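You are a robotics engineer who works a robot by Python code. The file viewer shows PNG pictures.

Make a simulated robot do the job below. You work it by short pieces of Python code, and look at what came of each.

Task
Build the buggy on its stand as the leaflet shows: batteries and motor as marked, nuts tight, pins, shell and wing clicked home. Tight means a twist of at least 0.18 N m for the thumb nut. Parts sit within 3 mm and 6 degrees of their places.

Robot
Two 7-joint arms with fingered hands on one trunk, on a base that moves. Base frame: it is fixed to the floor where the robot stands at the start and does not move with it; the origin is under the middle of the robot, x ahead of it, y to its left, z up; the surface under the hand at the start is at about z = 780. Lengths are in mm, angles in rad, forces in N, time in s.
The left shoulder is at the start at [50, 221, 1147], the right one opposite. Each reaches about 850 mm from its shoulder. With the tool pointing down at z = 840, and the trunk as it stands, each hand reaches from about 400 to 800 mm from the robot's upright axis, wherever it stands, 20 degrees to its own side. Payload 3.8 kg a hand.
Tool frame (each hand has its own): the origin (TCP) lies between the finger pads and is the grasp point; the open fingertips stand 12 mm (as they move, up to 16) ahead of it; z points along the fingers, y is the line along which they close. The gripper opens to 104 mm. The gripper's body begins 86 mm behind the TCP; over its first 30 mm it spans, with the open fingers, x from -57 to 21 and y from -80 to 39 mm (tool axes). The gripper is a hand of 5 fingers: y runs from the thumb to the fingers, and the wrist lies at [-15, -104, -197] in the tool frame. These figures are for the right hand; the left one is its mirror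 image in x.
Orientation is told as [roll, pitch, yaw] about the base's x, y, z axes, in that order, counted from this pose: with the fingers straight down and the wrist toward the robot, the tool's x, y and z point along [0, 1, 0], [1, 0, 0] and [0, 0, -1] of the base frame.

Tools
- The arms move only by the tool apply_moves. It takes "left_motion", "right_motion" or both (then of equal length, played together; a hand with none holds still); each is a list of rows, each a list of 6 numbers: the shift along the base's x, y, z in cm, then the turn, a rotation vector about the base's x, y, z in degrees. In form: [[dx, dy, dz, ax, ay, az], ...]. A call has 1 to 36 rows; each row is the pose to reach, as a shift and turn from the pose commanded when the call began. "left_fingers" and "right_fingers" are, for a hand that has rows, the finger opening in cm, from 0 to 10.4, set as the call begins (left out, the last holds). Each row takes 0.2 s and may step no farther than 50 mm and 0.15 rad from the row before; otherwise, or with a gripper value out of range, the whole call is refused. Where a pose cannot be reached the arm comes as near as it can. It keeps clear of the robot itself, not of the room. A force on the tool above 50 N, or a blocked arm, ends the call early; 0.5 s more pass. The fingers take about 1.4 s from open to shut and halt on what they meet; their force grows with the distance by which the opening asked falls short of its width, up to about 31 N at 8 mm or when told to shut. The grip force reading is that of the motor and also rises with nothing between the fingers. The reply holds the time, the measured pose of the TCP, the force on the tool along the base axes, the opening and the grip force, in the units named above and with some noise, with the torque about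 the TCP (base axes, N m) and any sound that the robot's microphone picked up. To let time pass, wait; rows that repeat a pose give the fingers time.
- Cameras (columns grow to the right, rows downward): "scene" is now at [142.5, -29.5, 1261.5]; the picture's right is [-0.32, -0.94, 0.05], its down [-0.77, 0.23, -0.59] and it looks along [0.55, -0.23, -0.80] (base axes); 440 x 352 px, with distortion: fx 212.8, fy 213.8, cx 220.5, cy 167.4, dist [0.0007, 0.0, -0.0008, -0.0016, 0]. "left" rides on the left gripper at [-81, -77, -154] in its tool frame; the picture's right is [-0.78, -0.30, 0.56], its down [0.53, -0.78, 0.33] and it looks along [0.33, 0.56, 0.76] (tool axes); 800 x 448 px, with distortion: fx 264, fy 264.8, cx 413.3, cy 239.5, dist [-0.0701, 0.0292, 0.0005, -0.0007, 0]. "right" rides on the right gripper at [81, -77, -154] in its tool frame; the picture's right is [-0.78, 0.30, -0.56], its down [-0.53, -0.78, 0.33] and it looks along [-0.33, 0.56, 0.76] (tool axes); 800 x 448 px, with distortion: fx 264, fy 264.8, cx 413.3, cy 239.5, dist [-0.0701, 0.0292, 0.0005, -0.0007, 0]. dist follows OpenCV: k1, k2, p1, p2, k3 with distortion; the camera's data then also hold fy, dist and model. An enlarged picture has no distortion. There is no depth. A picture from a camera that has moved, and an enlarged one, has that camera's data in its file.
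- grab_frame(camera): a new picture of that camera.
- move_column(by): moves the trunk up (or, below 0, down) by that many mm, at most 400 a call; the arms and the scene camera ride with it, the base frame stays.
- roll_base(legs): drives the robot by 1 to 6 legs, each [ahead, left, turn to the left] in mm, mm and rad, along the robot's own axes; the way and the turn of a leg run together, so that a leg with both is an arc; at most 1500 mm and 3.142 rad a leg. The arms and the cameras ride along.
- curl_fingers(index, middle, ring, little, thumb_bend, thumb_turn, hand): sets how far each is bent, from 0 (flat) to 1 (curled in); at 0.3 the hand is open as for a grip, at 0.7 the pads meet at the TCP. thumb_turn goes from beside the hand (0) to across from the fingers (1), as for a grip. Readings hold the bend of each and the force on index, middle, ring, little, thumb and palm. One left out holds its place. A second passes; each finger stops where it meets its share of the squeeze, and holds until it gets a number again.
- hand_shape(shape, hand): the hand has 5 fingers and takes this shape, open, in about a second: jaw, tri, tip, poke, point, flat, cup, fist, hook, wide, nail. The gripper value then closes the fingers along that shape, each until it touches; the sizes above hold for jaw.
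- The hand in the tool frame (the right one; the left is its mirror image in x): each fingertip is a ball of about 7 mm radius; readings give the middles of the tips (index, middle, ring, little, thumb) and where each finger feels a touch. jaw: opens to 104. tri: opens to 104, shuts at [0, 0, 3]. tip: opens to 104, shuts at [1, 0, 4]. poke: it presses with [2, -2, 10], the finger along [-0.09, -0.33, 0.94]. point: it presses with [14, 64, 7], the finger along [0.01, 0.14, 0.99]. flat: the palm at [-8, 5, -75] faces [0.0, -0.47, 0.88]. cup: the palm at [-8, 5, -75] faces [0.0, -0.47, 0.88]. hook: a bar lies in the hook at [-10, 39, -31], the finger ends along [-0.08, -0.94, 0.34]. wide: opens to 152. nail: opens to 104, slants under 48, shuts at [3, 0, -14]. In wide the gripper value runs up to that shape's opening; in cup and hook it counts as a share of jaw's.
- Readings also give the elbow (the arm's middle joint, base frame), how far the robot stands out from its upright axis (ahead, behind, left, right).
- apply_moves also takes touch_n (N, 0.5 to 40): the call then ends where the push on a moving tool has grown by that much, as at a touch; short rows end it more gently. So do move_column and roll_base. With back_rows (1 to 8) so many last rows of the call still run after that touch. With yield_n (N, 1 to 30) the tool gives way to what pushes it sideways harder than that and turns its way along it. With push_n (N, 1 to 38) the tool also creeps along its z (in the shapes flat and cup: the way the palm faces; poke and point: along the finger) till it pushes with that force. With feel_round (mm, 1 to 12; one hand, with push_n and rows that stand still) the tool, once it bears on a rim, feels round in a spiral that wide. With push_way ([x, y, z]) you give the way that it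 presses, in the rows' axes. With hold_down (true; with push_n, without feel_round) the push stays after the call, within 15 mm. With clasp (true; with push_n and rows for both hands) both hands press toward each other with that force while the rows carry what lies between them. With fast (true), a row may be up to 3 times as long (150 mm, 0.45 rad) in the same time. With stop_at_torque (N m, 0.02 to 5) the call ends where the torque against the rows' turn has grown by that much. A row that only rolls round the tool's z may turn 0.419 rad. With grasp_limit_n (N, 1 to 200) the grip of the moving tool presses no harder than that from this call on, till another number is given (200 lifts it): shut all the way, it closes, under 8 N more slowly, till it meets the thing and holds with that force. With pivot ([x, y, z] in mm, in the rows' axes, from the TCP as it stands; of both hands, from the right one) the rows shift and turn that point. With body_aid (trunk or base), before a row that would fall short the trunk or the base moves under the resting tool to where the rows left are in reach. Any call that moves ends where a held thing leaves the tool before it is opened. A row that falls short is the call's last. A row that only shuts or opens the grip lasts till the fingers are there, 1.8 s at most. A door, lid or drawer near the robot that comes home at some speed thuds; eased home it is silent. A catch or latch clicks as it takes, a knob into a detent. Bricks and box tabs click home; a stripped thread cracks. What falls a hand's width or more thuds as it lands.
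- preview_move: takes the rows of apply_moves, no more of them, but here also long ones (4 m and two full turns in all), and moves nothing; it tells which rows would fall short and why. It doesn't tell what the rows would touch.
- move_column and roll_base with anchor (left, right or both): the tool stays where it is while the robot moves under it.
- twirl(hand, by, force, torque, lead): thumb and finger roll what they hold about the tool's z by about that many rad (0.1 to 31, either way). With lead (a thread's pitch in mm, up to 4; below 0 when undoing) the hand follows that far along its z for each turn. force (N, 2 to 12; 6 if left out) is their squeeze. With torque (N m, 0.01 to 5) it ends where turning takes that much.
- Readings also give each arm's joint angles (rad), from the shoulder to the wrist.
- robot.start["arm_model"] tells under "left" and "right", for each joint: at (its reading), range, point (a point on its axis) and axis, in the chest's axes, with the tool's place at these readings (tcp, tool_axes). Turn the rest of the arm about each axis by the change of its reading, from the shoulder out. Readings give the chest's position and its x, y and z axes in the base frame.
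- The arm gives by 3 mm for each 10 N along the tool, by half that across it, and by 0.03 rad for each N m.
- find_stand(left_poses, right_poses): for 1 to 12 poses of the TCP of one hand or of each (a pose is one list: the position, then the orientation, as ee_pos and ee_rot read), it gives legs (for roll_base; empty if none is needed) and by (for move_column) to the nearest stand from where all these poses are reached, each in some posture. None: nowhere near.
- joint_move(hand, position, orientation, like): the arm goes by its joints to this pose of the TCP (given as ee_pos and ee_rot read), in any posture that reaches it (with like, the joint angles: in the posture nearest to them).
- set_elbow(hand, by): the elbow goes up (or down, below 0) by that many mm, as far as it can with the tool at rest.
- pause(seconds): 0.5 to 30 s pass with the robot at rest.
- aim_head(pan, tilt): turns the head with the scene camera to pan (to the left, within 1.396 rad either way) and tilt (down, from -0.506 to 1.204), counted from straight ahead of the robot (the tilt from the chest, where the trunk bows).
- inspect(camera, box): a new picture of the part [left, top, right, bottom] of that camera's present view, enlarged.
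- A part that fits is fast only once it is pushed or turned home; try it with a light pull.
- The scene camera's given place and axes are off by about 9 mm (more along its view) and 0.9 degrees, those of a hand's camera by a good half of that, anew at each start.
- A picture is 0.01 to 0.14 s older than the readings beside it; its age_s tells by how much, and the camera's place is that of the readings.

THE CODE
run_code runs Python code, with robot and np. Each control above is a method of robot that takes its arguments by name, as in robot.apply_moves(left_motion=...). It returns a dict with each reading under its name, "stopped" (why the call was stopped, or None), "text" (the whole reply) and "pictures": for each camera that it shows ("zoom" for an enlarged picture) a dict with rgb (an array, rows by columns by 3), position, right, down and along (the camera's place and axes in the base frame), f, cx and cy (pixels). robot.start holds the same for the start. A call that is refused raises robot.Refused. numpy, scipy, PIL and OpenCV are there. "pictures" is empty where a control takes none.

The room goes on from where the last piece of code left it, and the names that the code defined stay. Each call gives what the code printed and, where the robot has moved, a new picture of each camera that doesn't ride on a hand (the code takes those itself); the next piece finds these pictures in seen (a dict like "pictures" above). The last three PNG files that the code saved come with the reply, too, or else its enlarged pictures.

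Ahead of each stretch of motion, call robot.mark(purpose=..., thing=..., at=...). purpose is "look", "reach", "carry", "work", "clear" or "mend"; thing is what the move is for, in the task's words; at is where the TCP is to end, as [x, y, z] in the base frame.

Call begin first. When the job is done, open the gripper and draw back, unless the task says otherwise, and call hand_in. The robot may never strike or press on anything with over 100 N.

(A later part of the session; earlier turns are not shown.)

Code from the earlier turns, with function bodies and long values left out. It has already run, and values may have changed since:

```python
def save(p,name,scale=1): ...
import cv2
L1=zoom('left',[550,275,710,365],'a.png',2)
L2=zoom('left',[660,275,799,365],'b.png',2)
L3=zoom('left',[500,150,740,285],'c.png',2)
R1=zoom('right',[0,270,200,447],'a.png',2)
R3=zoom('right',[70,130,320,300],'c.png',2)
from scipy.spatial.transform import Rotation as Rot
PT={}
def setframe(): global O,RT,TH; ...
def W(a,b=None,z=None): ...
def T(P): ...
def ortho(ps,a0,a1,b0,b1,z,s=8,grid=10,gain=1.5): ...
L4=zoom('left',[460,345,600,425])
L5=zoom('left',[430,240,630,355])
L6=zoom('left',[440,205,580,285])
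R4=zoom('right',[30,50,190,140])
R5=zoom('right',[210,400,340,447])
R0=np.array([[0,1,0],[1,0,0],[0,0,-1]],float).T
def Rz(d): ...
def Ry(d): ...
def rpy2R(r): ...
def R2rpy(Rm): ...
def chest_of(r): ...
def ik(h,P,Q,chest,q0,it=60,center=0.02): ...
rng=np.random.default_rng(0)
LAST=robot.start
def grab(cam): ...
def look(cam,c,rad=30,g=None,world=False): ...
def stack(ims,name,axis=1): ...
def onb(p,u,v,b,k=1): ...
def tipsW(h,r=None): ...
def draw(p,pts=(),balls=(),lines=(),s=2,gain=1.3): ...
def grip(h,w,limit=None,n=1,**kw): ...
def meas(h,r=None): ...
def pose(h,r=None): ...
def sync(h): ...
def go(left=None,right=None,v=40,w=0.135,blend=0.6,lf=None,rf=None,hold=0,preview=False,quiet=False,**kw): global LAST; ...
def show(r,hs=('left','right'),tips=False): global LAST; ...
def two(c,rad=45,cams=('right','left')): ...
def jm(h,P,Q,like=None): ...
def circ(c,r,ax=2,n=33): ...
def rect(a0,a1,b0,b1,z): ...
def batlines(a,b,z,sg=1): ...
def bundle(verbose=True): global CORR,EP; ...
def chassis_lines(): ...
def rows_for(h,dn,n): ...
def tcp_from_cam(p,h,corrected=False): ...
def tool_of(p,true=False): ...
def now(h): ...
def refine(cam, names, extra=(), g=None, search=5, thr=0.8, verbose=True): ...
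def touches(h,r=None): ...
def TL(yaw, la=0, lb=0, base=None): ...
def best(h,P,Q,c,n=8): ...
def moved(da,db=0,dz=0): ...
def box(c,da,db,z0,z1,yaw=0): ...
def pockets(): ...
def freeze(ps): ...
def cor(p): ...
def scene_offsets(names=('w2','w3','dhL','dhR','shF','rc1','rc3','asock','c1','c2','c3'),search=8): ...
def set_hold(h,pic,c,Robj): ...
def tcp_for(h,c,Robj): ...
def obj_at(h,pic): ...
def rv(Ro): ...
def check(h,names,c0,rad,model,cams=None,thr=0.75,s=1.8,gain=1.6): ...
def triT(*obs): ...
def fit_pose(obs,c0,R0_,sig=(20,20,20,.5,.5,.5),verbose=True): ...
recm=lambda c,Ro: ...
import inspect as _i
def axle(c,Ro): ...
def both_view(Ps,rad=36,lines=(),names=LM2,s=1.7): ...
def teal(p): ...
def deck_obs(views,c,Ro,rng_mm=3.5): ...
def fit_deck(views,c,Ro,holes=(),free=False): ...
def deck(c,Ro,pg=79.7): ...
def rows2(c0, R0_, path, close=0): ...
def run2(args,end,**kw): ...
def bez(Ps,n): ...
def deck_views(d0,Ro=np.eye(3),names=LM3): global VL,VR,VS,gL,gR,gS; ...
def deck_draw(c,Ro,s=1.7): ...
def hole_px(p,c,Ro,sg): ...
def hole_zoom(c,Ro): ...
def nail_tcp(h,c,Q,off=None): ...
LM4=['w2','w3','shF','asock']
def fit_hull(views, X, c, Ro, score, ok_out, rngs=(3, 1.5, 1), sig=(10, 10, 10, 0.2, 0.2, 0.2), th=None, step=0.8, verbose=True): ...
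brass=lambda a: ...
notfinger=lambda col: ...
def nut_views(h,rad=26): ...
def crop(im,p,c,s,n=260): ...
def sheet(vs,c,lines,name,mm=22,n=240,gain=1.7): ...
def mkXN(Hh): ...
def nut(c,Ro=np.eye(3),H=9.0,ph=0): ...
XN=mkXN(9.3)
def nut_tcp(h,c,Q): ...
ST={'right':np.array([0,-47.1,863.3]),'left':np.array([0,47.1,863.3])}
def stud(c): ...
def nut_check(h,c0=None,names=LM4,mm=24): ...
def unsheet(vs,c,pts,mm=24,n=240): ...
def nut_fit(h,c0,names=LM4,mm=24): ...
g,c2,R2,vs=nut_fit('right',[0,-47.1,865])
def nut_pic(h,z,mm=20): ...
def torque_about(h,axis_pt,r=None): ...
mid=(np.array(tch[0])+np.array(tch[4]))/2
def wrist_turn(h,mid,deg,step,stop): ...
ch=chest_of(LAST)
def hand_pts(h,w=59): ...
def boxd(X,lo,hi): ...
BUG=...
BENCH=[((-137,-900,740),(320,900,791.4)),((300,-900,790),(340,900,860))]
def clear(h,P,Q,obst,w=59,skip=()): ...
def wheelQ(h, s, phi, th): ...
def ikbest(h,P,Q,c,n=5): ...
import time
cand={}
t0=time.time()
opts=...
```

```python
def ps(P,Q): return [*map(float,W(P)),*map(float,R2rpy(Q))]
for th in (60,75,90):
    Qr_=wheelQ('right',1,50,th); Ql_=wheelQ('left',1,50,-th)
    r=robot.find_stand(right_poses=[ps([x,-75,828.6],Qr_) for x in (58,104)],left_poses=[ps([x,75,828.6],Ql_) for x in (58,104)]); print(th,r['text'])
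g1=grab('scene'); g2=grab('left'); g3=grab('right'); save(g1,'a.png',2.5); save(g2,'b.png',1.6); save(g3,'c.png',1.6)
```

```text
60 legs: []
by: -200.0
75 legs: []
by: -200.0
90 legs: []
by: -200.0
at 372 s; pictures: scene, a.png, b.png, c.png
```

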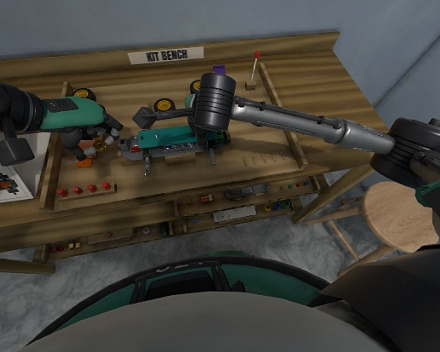

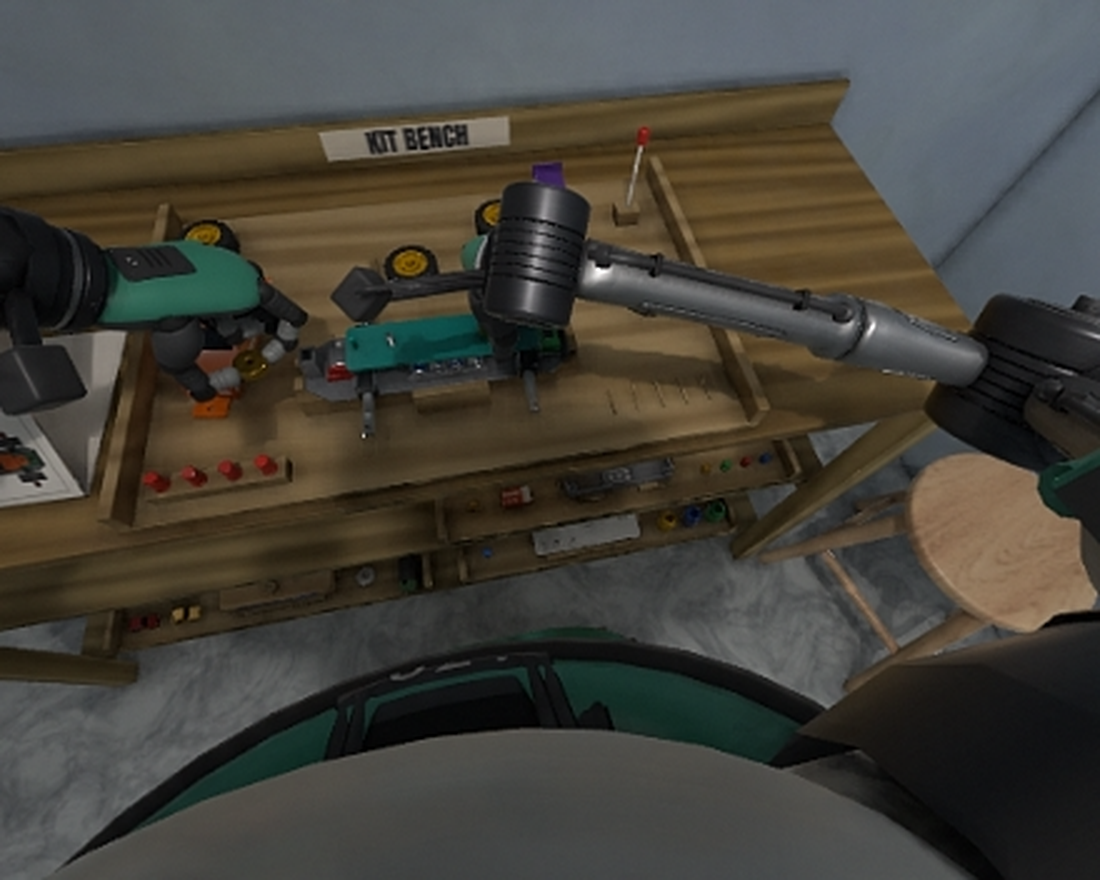

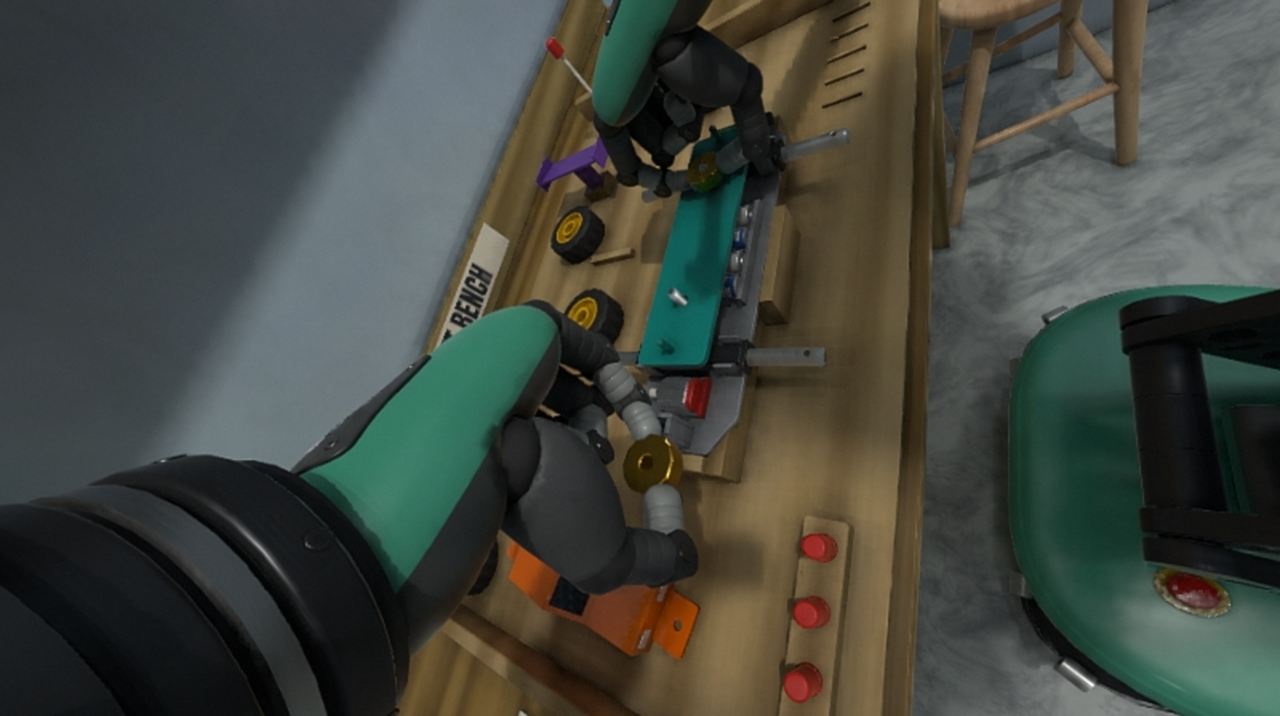

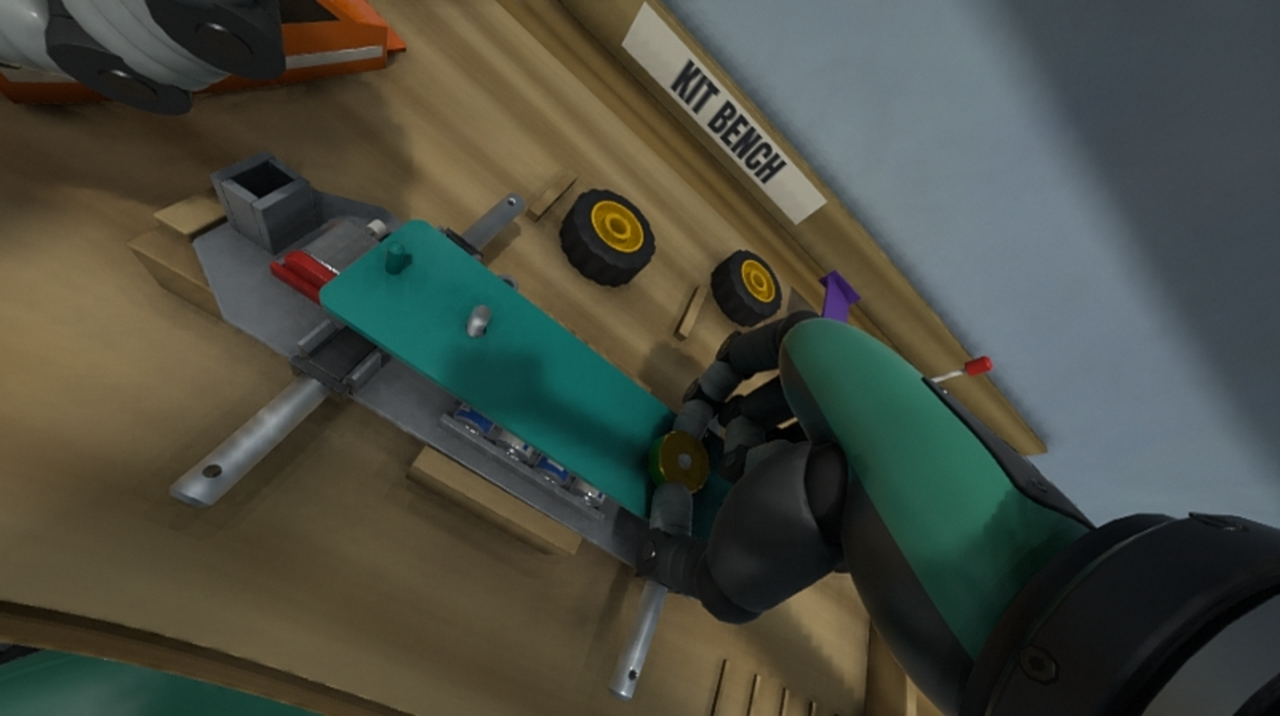

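```python
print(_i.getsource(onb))
def ray_px(p,u,v):
    K=np.array([[p['f'],0,p['cx']],[0,p.get('fy',p['f']),p['cy']],[0,0,1]]); d=np.array(p.get('dist',[0]*5),float)
    x=cv2.undistortPoints(np.array([[[u,v]]],float),K,d)[0,0]; q=cor(p)
    return np.array(q['position']),x[0]*np.array(q['right'])+x[1]*np.array(q['down'])+np.array(q['along'])
def at_z(p,u,v,z):
    o,d=ray_px(p,u,v); return T(o+d*(z-o[2])/d[2])
for z in (100,200,300): print('base front',at_z(g2,1010/1.6,430/1.6,z).round(),'knee',at_z(g2,1128/1.6,400/1.6,z+350).round())
print('bench edge',at_z(g2,922/1.6,430/1.6,785).round())
for z in (150,250,400): print('shelf',at_z(g1,600/2.5,568/2.5,z).round(),at_z(g1,600/2.5,495/2.5,z+200).round())
ortho([L1,L2,L3,L4,L5,L6],170,250,210,290,816.3,s=7,gain=1.6).save('a.png')
ortho([R1,R2,R3,R4,R5],25,105,-270,-190,816.3,s=7,gain=1.6).save('b.png')
```

```text
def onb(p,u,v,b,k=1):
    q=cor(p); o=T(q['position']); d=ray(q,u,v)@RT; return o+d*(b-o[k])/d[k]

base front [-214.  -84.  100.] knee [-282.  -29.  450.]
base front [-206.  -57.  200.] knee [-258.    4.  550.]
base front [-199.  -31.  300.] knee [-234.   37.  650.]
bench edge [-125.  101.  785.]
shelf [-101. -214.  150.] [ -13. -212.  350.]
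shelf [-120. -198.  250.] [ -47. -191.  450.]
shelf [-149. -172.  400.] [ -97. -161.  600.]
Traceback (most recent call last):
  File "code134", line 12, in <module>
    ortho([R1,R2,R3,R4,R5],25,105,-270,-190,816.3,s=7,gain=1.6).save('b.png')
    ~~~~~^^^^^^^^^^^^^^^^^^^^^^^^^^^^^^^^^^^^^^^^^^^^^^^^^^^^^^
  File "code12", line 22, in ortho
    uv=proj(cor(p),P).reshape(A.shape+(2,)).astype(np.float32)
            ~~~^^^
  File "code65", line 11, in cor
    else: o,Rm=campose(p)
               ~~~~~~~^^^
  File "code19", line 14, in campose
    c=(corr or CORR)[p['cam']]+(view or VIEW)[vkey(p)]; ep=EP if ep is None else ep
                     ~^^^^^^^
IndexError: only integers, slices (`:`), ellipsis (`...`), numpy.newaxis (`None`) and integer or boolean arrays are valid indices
at 372 s; pictures: a.png
```

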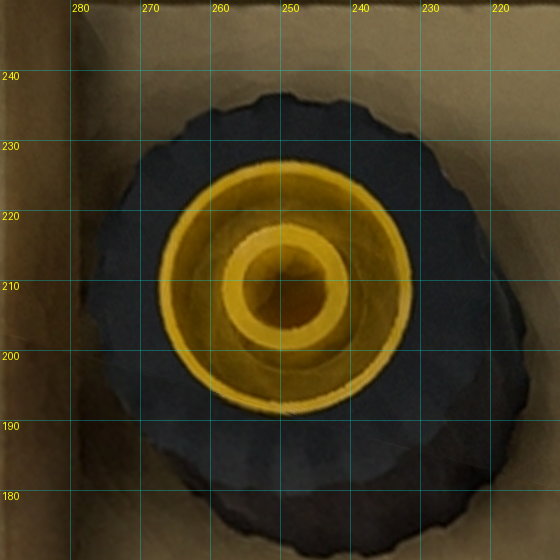

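```python
ortho([R1,R3,R4,R5],25,105,-290,-190,816.3,s=7,gain=1.6).save('b.png')
WH={'w1':np.array([209,249.3,816.3]),'w2':T(PT['w2']),'w3':T(PT['w3']),'w4':np.array([66,-230,816.3])}
SHc=(T(PT['shF'])+T(PT['shR']))/2; SHy=np.degrees(np.arctan2(*(T(PT['shR'])-T(PT['shF']))[1::-1]))
FIX=BENCH+[((-128,278,790),(285,290,836)),((-128,-290,790),(285,-278,836)),((113,68,790),(167,74,801)),((113,-52,790),(167,-46,801)),((-75,333,790),(120,600,1050))]
AXL=[((-83,s*75-5,823),(83,s*75+5,834)) for s in (1,-1)]
OBS={'wing':[((142,-167,831),(236,-127,850)),((175,-158,790),(203,-136,835))],'ant':[((184,-247,790),(197,-235,908)),((178,-254,790),(203,-228,810))],'pins':[((-96,156,790),(-74,274,804)),((-92,163,790),(-78,267,823))]}
def dist_all(X,boxes,cyl=(),shell=True):
    d=[boxd(X,lo,hi) for lo,hi in boxes]
    for c in cyl: d.append(np.hypot(np.maximum(np.hypot(X[:,0]-c[0],X[:,1]-c[1])-29,0),np.maximum(X[:,2]-816.3,0)))
    if shell: Y=(X-SHc*[1,1,0])@Rz(SHy); d+=[boxd(Y,(-70,-25,790),(70,25,822)),boxd(Y,(-35,-25,790),(45,25,840))]
    return np.min(d,axis=0)
def pick_clear(h,wn,phi,th,others,w=70,zp=808.8):
    Q=wheelQ(h,0,phi,th); P=np.array([*WH[wn][:2],zp]); A=hand_pts(h,w); X=P+A[:,:3]@(RT.T@Q).T
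    d=dist_all(X,FIX+BUG+AXL+sum(OBS.values(),[]),[WH[o] for o in others])-A[:,3]
    d2=dist_all(X,[((0,0,0),(1,1,1))],[WH[wn]],False)-A[:,3]; d2[[0,1,5,6]]=99
    d=np.minimum(d,d2); return d.min(),int(d.argmin())
for wn,others in (('w2',['w3','w1','w4']),('w3',['w1','w4']),('w4',[]),('w1',[])):
    for h in ('right','left'):
        if (wn,h) in (('w1','right'),('w4','left')): continue
        for phi in (48,-42):
            print(wn,h,phi,[(th,round(pick_clear(h,wn,phi,th,others)[0])) for th in range(-180,180,15) if pick_clear(h,wn,phi,th,others)[0]>1.5])
```

```text
w2 right 48 [(-60, 2), (-45, 7), (15, 5), (135, 6)]
w2 right -42 [(-180, 4), (-165, 2), (-45, 2), (-30, 4), (-15, 4), (0, 4), (15, 4), (30, 4), (45, 2), (120, 3), (135, 4), (150, 4)]
w2 left 48 [(-180, 7), (-165, 5), (0, 7), (15, 7)]
w2 left -42 [(-180, 4), (-165, 4), (-150, 4), (-135, 3), (-45, 4), (-15, 4), (0, 4), (15, 4), (30, 4), (45, 2), (135, 3), (150, 4), (165, 4)]
w3 right 48 [(-30, 5), (-15, 7), (0, 7)]
w3 right -42 [(-180, 4), (-165, 4), (-150, 4), (-135, 4), (150, 4), (165, 4)]
w3 left 48 [(-165, 7), (-150, 7), (-135, 7)]
w3 left -42 [(-30, 4), (-15, 4), (0, 4), (15, 4), (30, 4), (45, 4)]
w4 right 48 [(-45, 7), (30, 7), (45, 7)]
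w4 right -42 [(-180, 4), (-165, 4), (-150, 4), (-135, 4), (165, 4)]
w1 left 48 [(-15, 3), (15, 4)]
w1 left -42 [(-180, 4), (-165, 4), (165, 4)]
at 372 s; pictures: b.png
```

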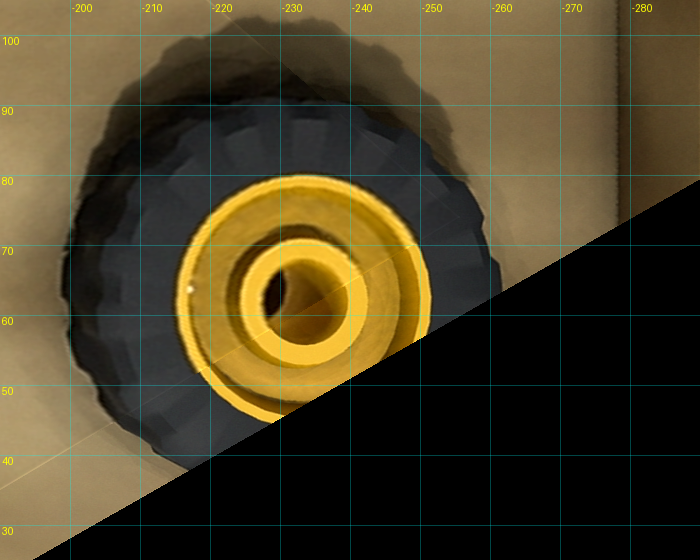

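```python
WH['w4']=np.array([61.8,-233.2,816.3])
BENCH=[((-127,-900,700),(320,900,791.4)),((300,-900,790),(340,900,860))]
t0=time.time()
for phi in (0,-15,-25,15):
    for th in (60,75,90,105,120):
        Q=wheelQ('right',-1,phi,th); cl=min(clear('right',np.array([-x,-75,828.6]),Q,BUG+BENCH)[0] for x in (58,104))
        if cl<0: continue
        row=[]
        for da in (-160,-100,-50):
            o=[ikbest('right',[-x,-75,828.6],Q,moved(da),3) for x in (58,104)]
            row.append((round(float(min(x[0] for x in o)),2),T(o[1][2]).round().tolist()) if all(o) else None)
        print(phi,th,'cl',round(cl),row,'wrist',(np.array([-104,-75,828.6])+RT.T@Q@[-15,-104,-197]).round())
for phi in (40,45):
    for th in (-50,-60,-70):
        Q=wheelQ('right',-1,phi,th); cl=min(clear('right',np.array([-x,-75,828.6]),Q,BUG+BENCH)[0] for x in (58,104)); row=[]
        for da in (-100,-50,0):
            o=[ikbest('right',[-x,-75,828.6],Q,moved(da),3) for x in (58,104)]
            row.append((round(float(min(x[0] for x in o)),2),T(o[1][2]).round().tolist()) if all(o) else None)
        print(phi,th,'cl',round(cl),row)
print(time.time()-t0)
```

```text
0 75 cl 7 [None, None, (0.43, [-430.0, -446.0, 960.0])] wrist [-301. -179.  816.]
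0 90 cl 0 [(0.56, [-580.0, -350.0, 888.0]), (0.42, [-429.0, -452.0, 977.0]), None] wrist [-301. -179.  844.]
0 105 cl 1 [(0.48, [-564.0, -369.0, 897.0]), (0.34, [-551.0, -383.0, 913.0]), (0.24, [-410.0, -462.0, 982.0])] wrist [-301. -172.  870.]
0 120 cl 0 [(0.42, [-545.0, -379.0, 902.0]), (0.27, [-568.0, -351.0, 899.0]), (0.18, [-485.0, -427.0, 945.0])] wrist [-301. -158.  894.]
-15 60 cl 7 [None, None, (0.37, [-442.0, -456.0, 971.0])] wrist [-290. -198.  833.]
-15 75 cl 6 [(0.51, [-550.0, -390.0, 910.0]), (0.37, [-540.0, -400.0, 923.0]), (0.27, [-539.0, -396.0, 937.0])] wrist [-290. -192.  865.]
-15 90 cl 1 [(0.43, [-518.0, -415.0, 931.0]), (0.28, [-528.0, -406.0, 925.0]), (0.18, [-442.0, -460.0, 977.0])] wrist [-290. -179.  894.]
-15 105 cl 2 [(0.38, [-534.0, -380.0, 903.0]), (0.22, [-469.0, -434.0, 947.0]), (0.12, [-530.0, -385.0, 924.0])] wrist [-290. -159.  919.]
-15 120 cl 5 [(0.35, [-452.0, -419.0, 954.0]), (0.2, [-389.0, -444.0, 983.0]), (0.09, [-312.0, -452.0, 1015.0])] wrist [-290. -132.  937.]
-25 60 cl 10 [None, None, (0.3, [-599.0, -262.0, 909.0])] wrist [-276. -213.  860.]
-25 75 cl 5 [(0.46, [-516.0, -423.0, 938.0]), (0.3, [-545.0, -391.0, 917.0]), (0.19, [-505.0, -430.0, 954.0])] wrist [-276. -201.  895.]
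-25 90 cl 1 [(0.39, [-581.0, -291.0, 868.0]), (0.23, [-550.0, -360.0, 899.0]), (0.11, [-490.0, -429.0, 948.0])] wrist [-276. -179.  925.]
-25 105 cl 2 [(0.35, [-521.0, -365.0, 895.0]), (0.18, [-447.0, -433.0, 949.0]), (0.07, [-547.0, -332.0, 902.0])] wrist [-276. -150.  949.]
-25 120 cl 6 [(0.35, [-473.0, -376.0, 912.0]), (0.18, [-391.0, -426.0, 961.0]), (0.07, [-499.0, -348.0, 893.0])] wrist [-276. -117.  964.]
15 90 cl 1 [None, (0.61, [-461.0, -425.0, 940.0]), (0.52, [-436.0, -435.0, 948.0])] wrist [-298. -179.  792.]
40 -50 cl 5 [None, (0.25, [-486.0, -164.0, 869.0]), (0.25, [-481.0, -167.0, 879.0])]
40 -60 cl 6 [(0.24, [-497.0, -161.0, 865.0]), (0.26, [-483.0, -174.0, 866.0]), (0.28, [-489.0, -168.0, 882.0])]
40 -70 cl 4 [(0.23, [-511.0, -154.0, 868.0]), (0.27, [-502.0, -163.0, 872.0]), (0.27, [-494.0, -173.0, 883.0])]
45 -50 cl 5 [(0.2, [-482.0, -149.0, 868.0]), (0.19, [-483.0, -149.0, 871.0]), (0.22, [-479.0, -152.0, 882.0])]
45 -60 cl 6 [(0.19, [-493.0, -146.0, 869.0]), (0.22, [-490.0, -150.0, 873.0]), (0.22, [-486.0, -154.0, 884.0])]
45 -70 cl 5 [(0.21, [-499.0, -148.0, 868.0]), (0.22, [-498.0, -150.0, 874.0]), (0.25, [-486.0, -164.0, 882.0])]
11.176686525344849
at 372 s; pictures: none, as the robot has not moved
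```

```python
c55=moved(55)
for phi in (46,50):
    for th in (55,65,75,85):
        Q=wheelQ('right',1,phi,th); A=hand_pts('right'); cl=min((dist_all(np.array([x,-75,828.6])+A[:,:3]@(RT.T@Q).T,FIX+BUG+sum(OBS.values(),[]))-A[:,3]).min() for x in (58,80,104))
        o=[ikbest('right',[x,-75,828.6],Q,c55,4) for x in (58,104)]
        print('place',phi,th,'cl',round(cl),[(round(float(x[0]),2),x[1].round(2).tolist(),T(x[2]).round().tolist()) if x else None for x in o])
for h,wn,ths,oth in (('right','w3',(-30,-20,-10,0,10),['w2']),('left','w2',(-10,0,10,20),['w3']),('right','w2',(-45,15,25),['w3']),('left','w2',(0,10,20),[]),('right','w3',(-20,-10,0,10),[])):
    for th in ths:
        Q=wheelQ(h,0,49,th); x=ikbest(h,[*WH[wn][:2],809],Q,c55,4)
        print('pick',h,wn,oth,th,pick_clear(h,wn,49,th,oth),(round(float(x[0]),2),x[1].round(2).tolist(),T(x[2]).round().tolist()) if x else None)
```

```text
place 46 55 cl 6 [(0.29, [1.41, 0.26, -1.53, 0.96, 1.87, -1.72, -0.4], [-56.0, -273.0, 1067.0]), (0.16, [1.4, -0.04, -1.34, 0.38, 1.63, -1.85, -0.68], [-53.0, -186.0, 1070.0])]
place 46 65 cl 5 [(0.32, [1.34, 0.33, -1.42, 1.01, 1.89, -1.69, -0.5], [-64.0, -292.0, 1053.0]), (0.22, [1.4, 0.08, -1.42, 0.5, 1.85, -1.79, -0.73], [-51.0, -219.0, 1067.0])]
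place 46 75 cl 3 [(0.33, [1.27, 0.37, -1.31, 1.02, 1.92, -1.68, -0.61], [-74.0, -306.0, 1039.0]), (0.2, [1.32, 0.12, -1.18, 0.54, 1.75, -1.81, -0.82], [-57.0, -234.0, 1050.0])]
place 46 85 cl 2 [(0.33, [1.19, 0.4, -1.2, 1.01, 1.96, -1.68, -0.73], [-84.0, -314.0, 1023.0]), (0.22, [1.31, 0.16, -1.22, 0.52, 1.93, -1.79, -0.94], [-59.0, -244.0, 1048.0])]
place 50 55 cl 6 [(0.32, [1.42, 0.29, -1.55, 1.04, 1.84, -1.68, -0.4], [-56.0, -281.0, 1071.0]), (0.22, [1.42, 0.06, -1.45, 0.59, 1.73, -1.78, -0.62], [-50.0, -215.0, 1071.0])]
place 50 65 cl 5 [(0.34, [1.34, 0.36, -1.4, 1.09, 1.84, -1.66, -0.49], [-67.0, -301.0, 1053.0]), (0.28, [1.4, 0.16, -1.43, 0.67, 1.84, -1.73, -0.69], [-52.0, -243.0, 1067.0])]
place 50 75 cl 4 [(0.38, [1.28, 0.41, -1.33, 1.11, 1.9, -1.63, -0.61], [-76.0, -317.0, 1042.0]), (0.34, [1.4, 0.23, -1.48, 0.71, 2.02, -1.67, -0.8], [-54.0, -262.0, 1067.0])]
place 50 85 cl 3 [(0.35, [1.16, 0.43, -1.14, 1.11, 1.89, -1.65, -0.72], [-91.0, -323.0, 1018.0]), (0.33, [1.33, 0.26, -1.34, 0.7, 2.03, -1.68, -0.91], [-61.0, -273.0, 1051.0])]
pick right w3 ['w2'] -30 (np.float64(4.992926136743021), 5) None
pick right w3 ['w2'] -20 (np.float64(7.021054303815163), 0) (0.22, [1.43, -0.18, -1.86, 0.73, 0.69, -1.77, 1.06], [-63.0, -146.0, 1065.0])
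pick right w3 ['w2'] -10 (np.float64(7.021054303815163), 0) (0.19, [1.3, -0.02, -1.6, 1.0, 0.32, -1.81, 0.93], [-65.0, -190.0, 1035.0])
pick right w3 ['w2'] 0 (np.float64(6.80365752858571), 21) (0.29, [0.85, -0.04, -0.96, 1.21, -0.48, -1.72, 0.45], [-129.0, -190.0, 942.0])
pick right w3 ['w2'] 10 (np.float64(-14.56385688926284), 21) (0.36, [0.83, 0.09, -1.04, 1.38, -0.4, -1.64, 0.39], [-134.0, -225.0, 936.0])
pick left w2 ['w3'] -10 (np.float64(-8.29552419616326), 21) (0.28, [0.54, -0.12, -0.86, 1.48, -0.79, -1.66, 0.24], [-199.0, 160.0, 895.0])
pick left w2 ['w3'] 0 (np.float64(6.272145462963842), 21) (0.21, [0.63, -0.19, -0.86, 1.32, -0.79, -1.78, 0.37], [-179.0, 140.0, 911.0])
pick left w2 ['w3'] 10 (np.float64(7.021054303815163), 0) (0.17, [1.55, -0.14, -2.03, 1.14, 0.87, -1.83, 1.27], [-50.0, 148.0, 1094.0])
pick left w2 ['w3'] 20 (np.float64(-6.162994721912028), 21) (0.12, [1.51, -0.22, -2.01, 0.93, 0.93, -1.88, 1.27], [-59.0, 126.0, 1084.0])
pick right w2 ['w3'] -45 (np.float64(7.021054303815163), 0) None
pick right w2 ['w3'] 15 (np.float64(3.942216715128545), 21) (0.27, [0.79, -0.13, -1.16, 1.33, -0.48, -1.74, 0.43], [-149.0, -162.0, 931.0])
pick right w2 ['w3'] 25 (np.float64(-14.611650945506966), 21) (0.34, [1.42, 0.01, -1.88, 1.48, 0.36, -1.67, 0.93], [-54.0, -200.0, 1061.0])
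pick left w2 [] 0 (np.float64(6.272145462963842), 21) (0.18, [0.69, -0.14, -0.94, 1.32, -0.68, -1.82, 0.42], [-165.0, 152.0, 917.0])
pick left w2 [] 10 (np.float64(7.021054303815163), 0) (0.12, [0.7, -0.28, -0.8, 1.14, -0.81, -1.86, 0.48], [-166.0, 116.0, 930.0])
pick left w2 [] 20 (np.float64(-6.162994721912028), 21) (0.02, [1.33, -0.17, -1.7, 0.93, 0.54, -1.99, 1.15], [-68.0, 138.0, 1044.0])
pick right w3 [] -20 (np.float64(7.021054303815163), 0) (0.18, [1.31, -0.16, -1.59, 0.73, 0.39, -1.82, 0.97], [-70.0, -150.0, 1042.0])
pick right w3 [] -10 (np.float64(7.021054303815163), 0) (0.19, [1.29, -0.02, -1.59, 1.0, 0.31, -1.81, 0.92], [-66.0, -190.0, 1033.0])
pick right w3 [] 0 (np.float64(6.80365752858571), 21) (0.27, [1.37, 0.08, -1.74, 1.21, 0.4, -1.74, 0.94], [-57.0, -221.0, 1051.0])
pick right w3 [] 10 (np.float64(-14.56385688926284), 21) (0.34, [1.34, 0.19, -1.7, 1.38, 0.28, -1.67, 0.85], [-61.0, -252.0, 1043.0])
at 372 s; pictures: none, as the robot has not moved
```

```python
robot.mark(purpose='clear',thing='front thumb nut',at=W([45,-165,915]).tolist())
sync('right'); Pr,Qr=pose('right')
r=go(right=[(Pr+[0,0,.5],Qr,.5),(Pr+[0,0,8],Qr,7),(Pr+[1,-3,32],TL(6),18),((45,-165,915),TL(55),35)],rf=33,grasp_limit_n=8)
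YL0=-32
robot.mark(purpose='carry',thing='rear thumb nut',at=W(nut_tcp('left',(0,47.1,867),TL(YL0))).tolist())
wl=[(nut_tcp('left',c_,TL(y_)),TL(y_),v_) for c_,y_,v_ in [((-8,68,900),-37,26),((0,47.1,890),YL0,12),((0,47.1,879),YL0,5)]]
r=go(left=wl); print(touches('left'))
g,c,Ro,vs=nut_check('left')
c2,Rn=fit_hull(vs,XN*[1.02,1.02,1],c,Ro,brass,notfinger,th=(.72,.6),sig=(3,3,3,.2,.2,.3)); cc=c-[0,0,10]
stack([sheet(vs,cc,nut(c2,Rn,9.3)+stud(ST['left']),None,24),sheet(vs,cc,[],None,24)],'a.png',0)
p=look('scene',(0,-47,860),30); draw(p,lines=stud(ST['right']),s=2,gain=1.6).save('b.png')
```

```text
t 376.0 stopped: None
right T [  46.1 -166.1  914.7] yaw 54.4 z [-0.002  0.005 -1.   ] F [ 0.3  0.8 -0.7] M [ 0.01  0.06 -0.03] w 32.2 gf 0.0 ff [0.0, 0.1, 0.0, 0.0, 0.0, 0.0]
   q [ 1.03  1.07 -0.91  1.99  1.43 -1.09 -0.18] el [-255. -471. 1065.] tips [2.5, 23.1, -13.8] [1.7, -23.4, -15.7]
  > left_touch: [[-3.1, 4.9, -12.8], -, -, -, [-0.9, -18.4, -13.8]]
t 378.4 stopped: None
left T [  7.1  45.  861. ] yaw -32.2 z [-0.001 -0.    -1.   ] F [0.1 0.4 0.1] M [-0.01 -0.01 -0.02] w 17.0 gf 6.1 ff [7.8, 0.0, 0.1, 0.0, 7.7, 0.0]
   q [ 0.91  0.78 -1.04  2.18  0.69 -1.27  0.65] el [-215.  404. 1000.] tips [-2.5, 8.1, -13.0] [-1.8, -24.8, -15.5]
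  > left_touch: [[-3.4, 5.4, -13.0], -, -, -, [-2.4, -19.2, -13.9]]
[[-3.4, 5.4, -13.0], None, None, None, [-2.4, -19.2, -13.9]]
left marks ['w3'] corr [-0.31 -0.18 -0.1 ] [ 0.3 -0.4 -0.1] res 0.01 true tcp [  6.4  46.4 862.7]
right marks ['w2', 'asock'] corr [ 0.76  0.95 -2.96] [-1.1  1.4  0.6] res 0.26 true tcp [  44.  -167.1  916.2]
by hold [  0.55  47.93 878.67] [ 0.037 -0.037  0.999]
fit [  0.06  47.68 878.54] axis [ 0.031 -0.054  0.998] rot [ 3.8 -0.1 64.6] n [40, 15, 55] rms 0.22
at 378 s; pictures: scene, a.png, b.png
```

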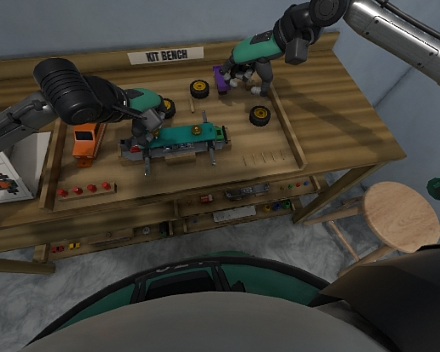

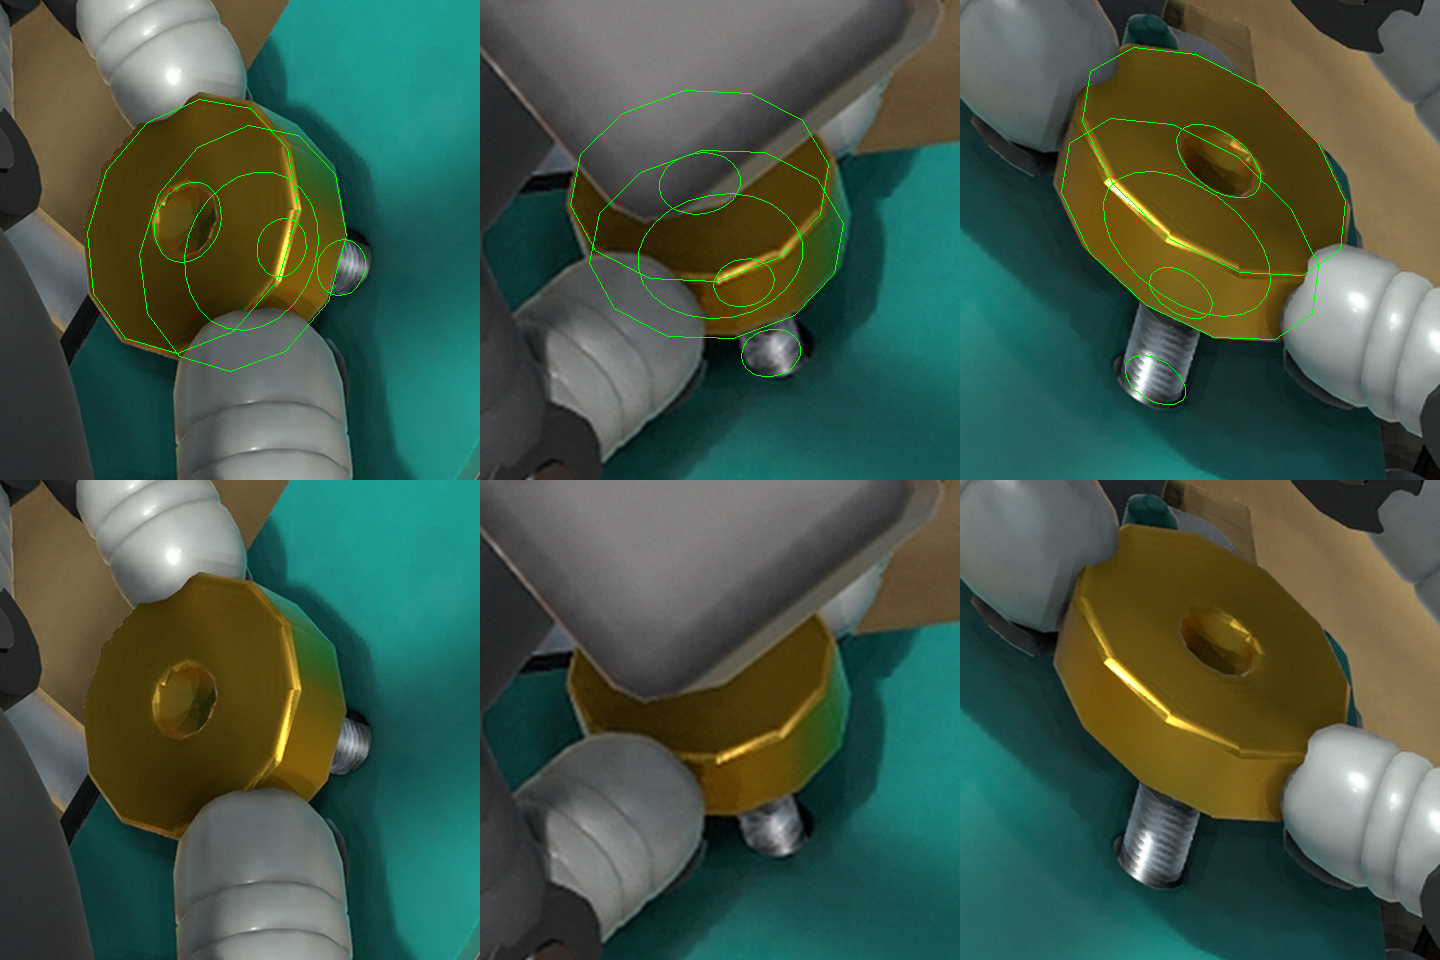

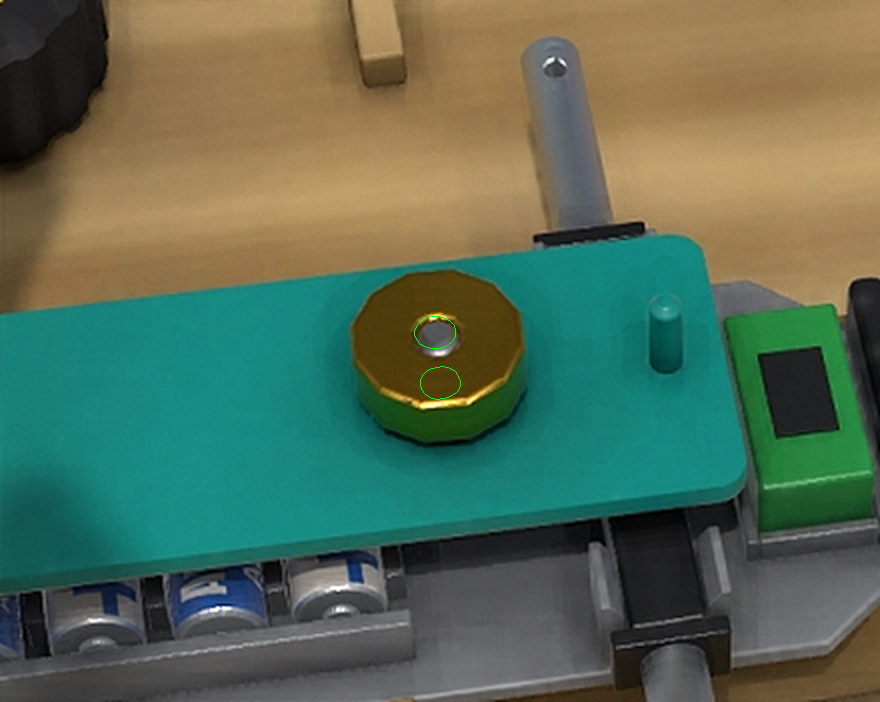

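```python
set_hold('left',g,c2,Rn)
def rot_to(a,b):
    a=np.array(a,float)/np.linalg.norm(a); b=np.array(b,float)/np.linalg.norm(b); v=np.cross(a,b); s=np.linalg.norm(v)
    return Rot.from_rotvec(v/max(s,1e-9)*np.arctan2(s,a@b)).as_matrix()
def move_obj(h,c_now,c_new,dR=np.eye(3)):
    # commanded pose that takes a held point from c_now to c_new and turns the hand by dR (bench axes)
    P,Q=pose(h); return np.array(c_new)+dR@(P-np.array(c_now)),RT@dR@RT.T@Q
dR=rot_to(Rn[:,2],[0,0,1])
P1,Q1=move_obj('left',c2,[-.2,46.9,877.3],dR)
r=go(left=[(P1,Q1,1.2),(P1+[0,0,-4],Q1,1.3),(P1+[0,0,-12],Q1,1.6)],touch_n=3,blend=.2,w=.04); print(touches('left'))
g,c,Ro,vs=nut_check('left')
```

```text
in hand [ -2.33  -6.13 -15.82]
t 381.5 stopped: stopped in row 11 (left hand): the force on the tool changed by as much as was asked; the commanded pose now lies on the row's line, as far along as the tool got
left T [  7.6  43.6 849.5] yaw -32.1 z [ 0.035 -0.051 -0.998] F [0.4 0.4 1.3] M [-0.01  0.04 -0.01] w 17.5 gf 5.7 ff [8.0, 0.0, 0.1, 0.0, 8.5, 0.0]
   q [ 0.85  0.82 -1.04  2.19  0.63 -1.17  0.67] el [-230.  414.  997.] tips [-2.5, 8.1, -13.0] [-1.1, -24.8, -15.1]
  > left_touch: [[-3.0, 5.9, -13.1], -, -, -, [-2.5, -19.2, -14.0]]
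  > stopped in row 11 (left hand): the force on the tool changed by as much as was asked; the commanded pose now lies on the row's line, as far along as the tool got
[[-3.0, 5.9, -13.1], None, None, None, [-2.5, -19.2, -14.0]]
left marks ['w3'] corr [0.17 0.44 0.17] [-0.7  0.3  0. ] res 0.02 true tcp [  8.1  44.1 849.8]
right marks ['w2'] corr [0.85 0.34 0.15] [-0.6  1.2  0.3] res 0.03 true tcp [  45.8 -165.6  914.2]
by hold [  1.1   46.27 865.27] [-0.006  0.001  1.   ]
at 381 s; pictures: scene, a.png
```

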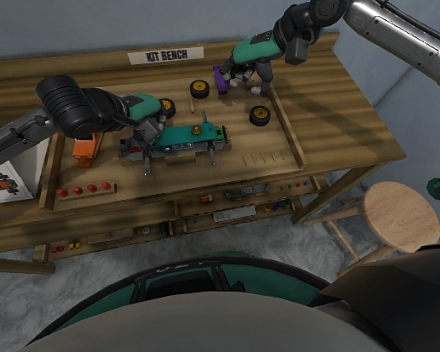

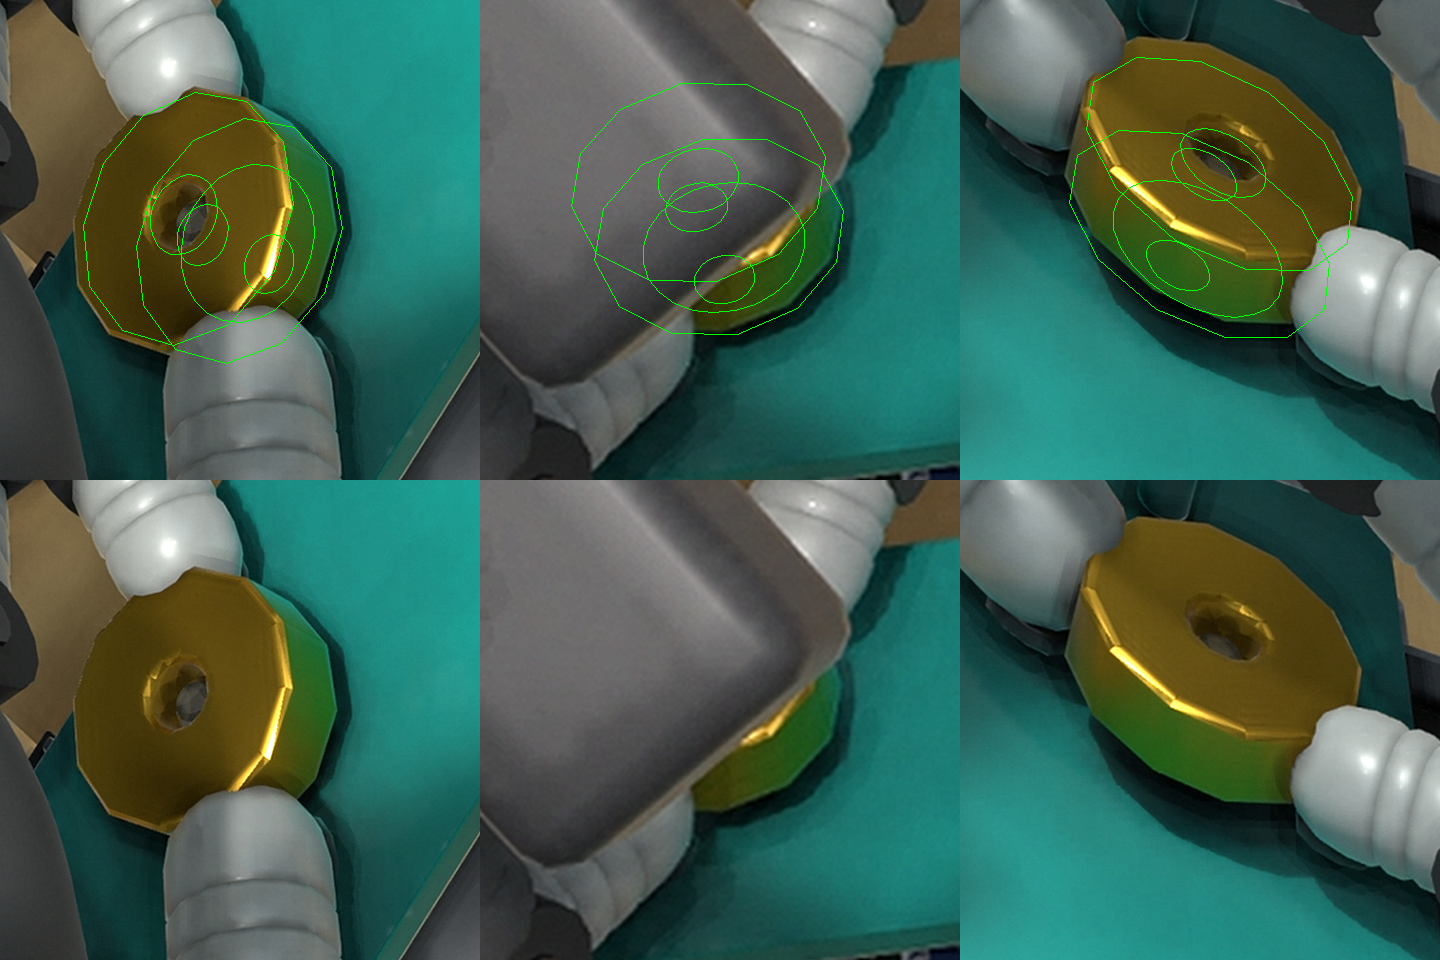

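```python
Pm,Qm=meas('left'); tch=touches('left'); mid=(np.array(tch[0])+np.array(tch[4]))/2
cn=T(W(Pm)+Qm@mid); print('nut axis by touch',cn)
Q=TL(-8); Pg=T(W([cn[0]-.3,cn[1]+.2,cn[2]-.3])-Q@np.array([-2.7,-.5,-13.9]))
robot.mark(purpose='work',thing='rear thumb nut',at=W(Pg-[0,0,4.5]).tolist())
Qa=TL(-24); Pa=T(W([cn[0]-.3,cn[1]+.2,cn[2]])-Qa@np.array([-2.7,-1.5,-13.9]))
r=go(left=[(Pa,Qa,3),(Pg,Q,3)],lf=35,w=.09); print(touches('left'))
g=refine('left',LM4,thr=.8); P,Q_=tool_of(g,True); ti=np.array(LAST['left_fingertips']); print('pinch centre',T(P+Q_@((ti[0]+ti[4])/2)).round(1))
vs=nut_pic('left',866.8,28)
```

```text
nut axis by touch [ -0.00809146  45.47730219 862.71113982]
t 383.5 stopped: None
left T [ -0.1  48.5 850.9] yaw -7.8 z [ 0.  0. -1.] F [-0.4 -0.4  0.3] M [-0.   -0.02 -0.03] w 34.6 gf 0.0 ff [0.0, 0.0, 0.1, 0.1, 0.0, 0.0]
   q [ 0.83  0.67 -1.06  2.21  0.38 -1.55  1.07] el [-216.  379.  971.] tips [-1.6, 25.1, -13.1] [-1.1, -26.4, -14.5]
None
left marks ['w2', 'w3', 'shF'] corr [ 0.18 -0.19  0.34] [-0.2  0.  -0.9] res 0.11 true tcp [ -0.1  48.3 849.8]
pinch centre [ -1.   47.1 863.6]
at 383 s; pictures: scene, a.png
```

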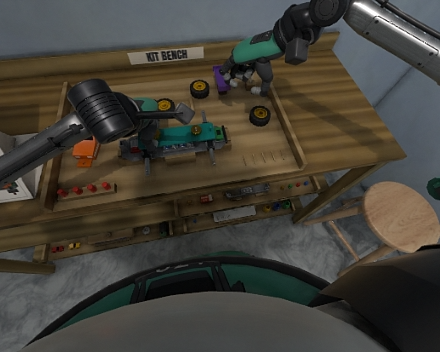

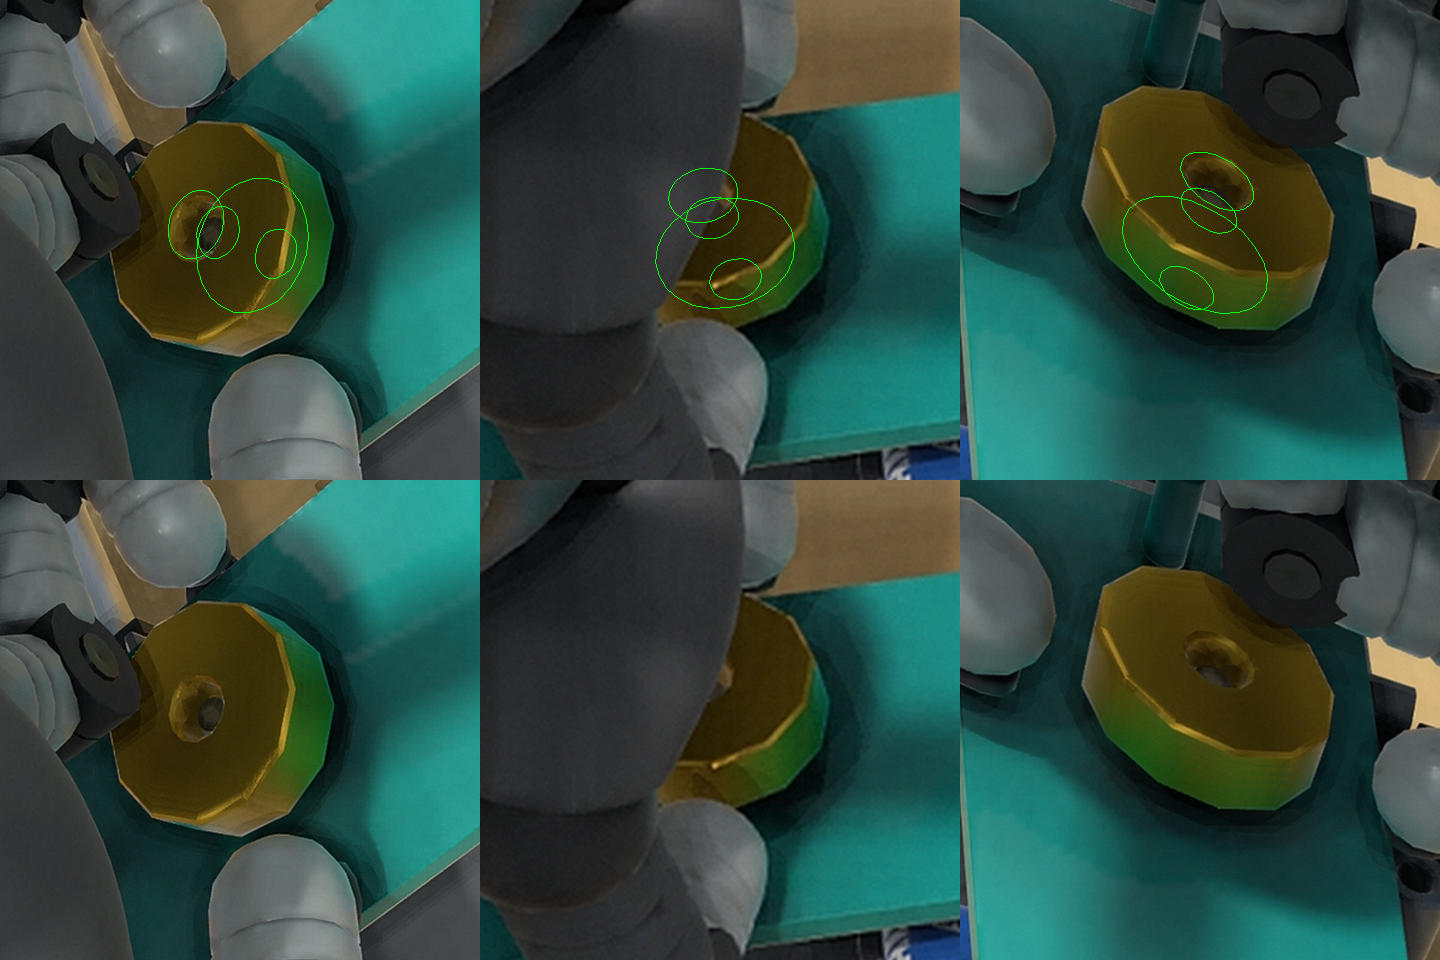

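```python
r=robot.twirl(hand='left',by=15.5,force=6,torque=0.11,lead=1.3); show(r,['left']); sync('left')
if not r['stopped']:
    r=robot.twirl(hand='left',by=12,force=6,torque=0.11,lead=1.2); show(r,['left']); sync('left')
g=refine('left',LM4,thr=.8); P,Q_=tool_of(g,True); ti=np.array(LAST['left_fingertips']); print('pinch centre',T(P+Q_@((ti[0]+ti[4])/2)).round(1))
vs=nut_pic('left',862.7,26)
```

```text
t 441.1 stopped: None
left T [  0.7  47.8 847.3] yaw -7.9 z [ 0.     0.002 -1.   ] F [ 0.5 -0.6 -0.1] M [ 0.   -0.01  0.02] w 28.7 gf 0.0 ff [0.0, 0.0, 0.0, 0.0, 0.0, 0.0]
   q [ 0.82  0.67 -1.07  2.2   0.38 -1.54  1.07] el [-214.  377.  972.] tips [-3.9, 20.9, -13.6] [-2.0, -23.6, -14.6]
  > fingers rolled: 15.464
  > strokes: 28
t 476.6 stopped: the twist at the wrist rose to the torque asked for
left T [  0.3  47.8 845.1] yaw -49.6 z [ 0.005 -0.005 -1.   ] F [-1.1 -0.5  1.1] M [ 0.01 -0.01  0.01] w 29.7 gf 0.1 ff [2.0, 0.0, 0.0, 0.0, 0.0, 0.0]
   q [ 0.89  0.84 -1.04  2.12  0.9  -1.09  0.27] el [-225.  421. 1006.] tips [-2.8, 22.3, -14.0] [-3.9, -23.2, -15.0]
  > left_touch: [[-6.0, 17.1, -7.4], -, -, -, -]
  > fingers rolled: 5.027
  > strokes: 10
  > stopped: the twist at the wrist rose to the torque asked for
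left marks ['w3'] corr [-1.13  0.38 -0.15] [-0.5 -1.5 -0.5] res 0.04 true tcp [  2.1  48.2 844.8]
pinch centre [ -0.9  46.4 859.3]
at 477 s; pictures: scene, a.png
```

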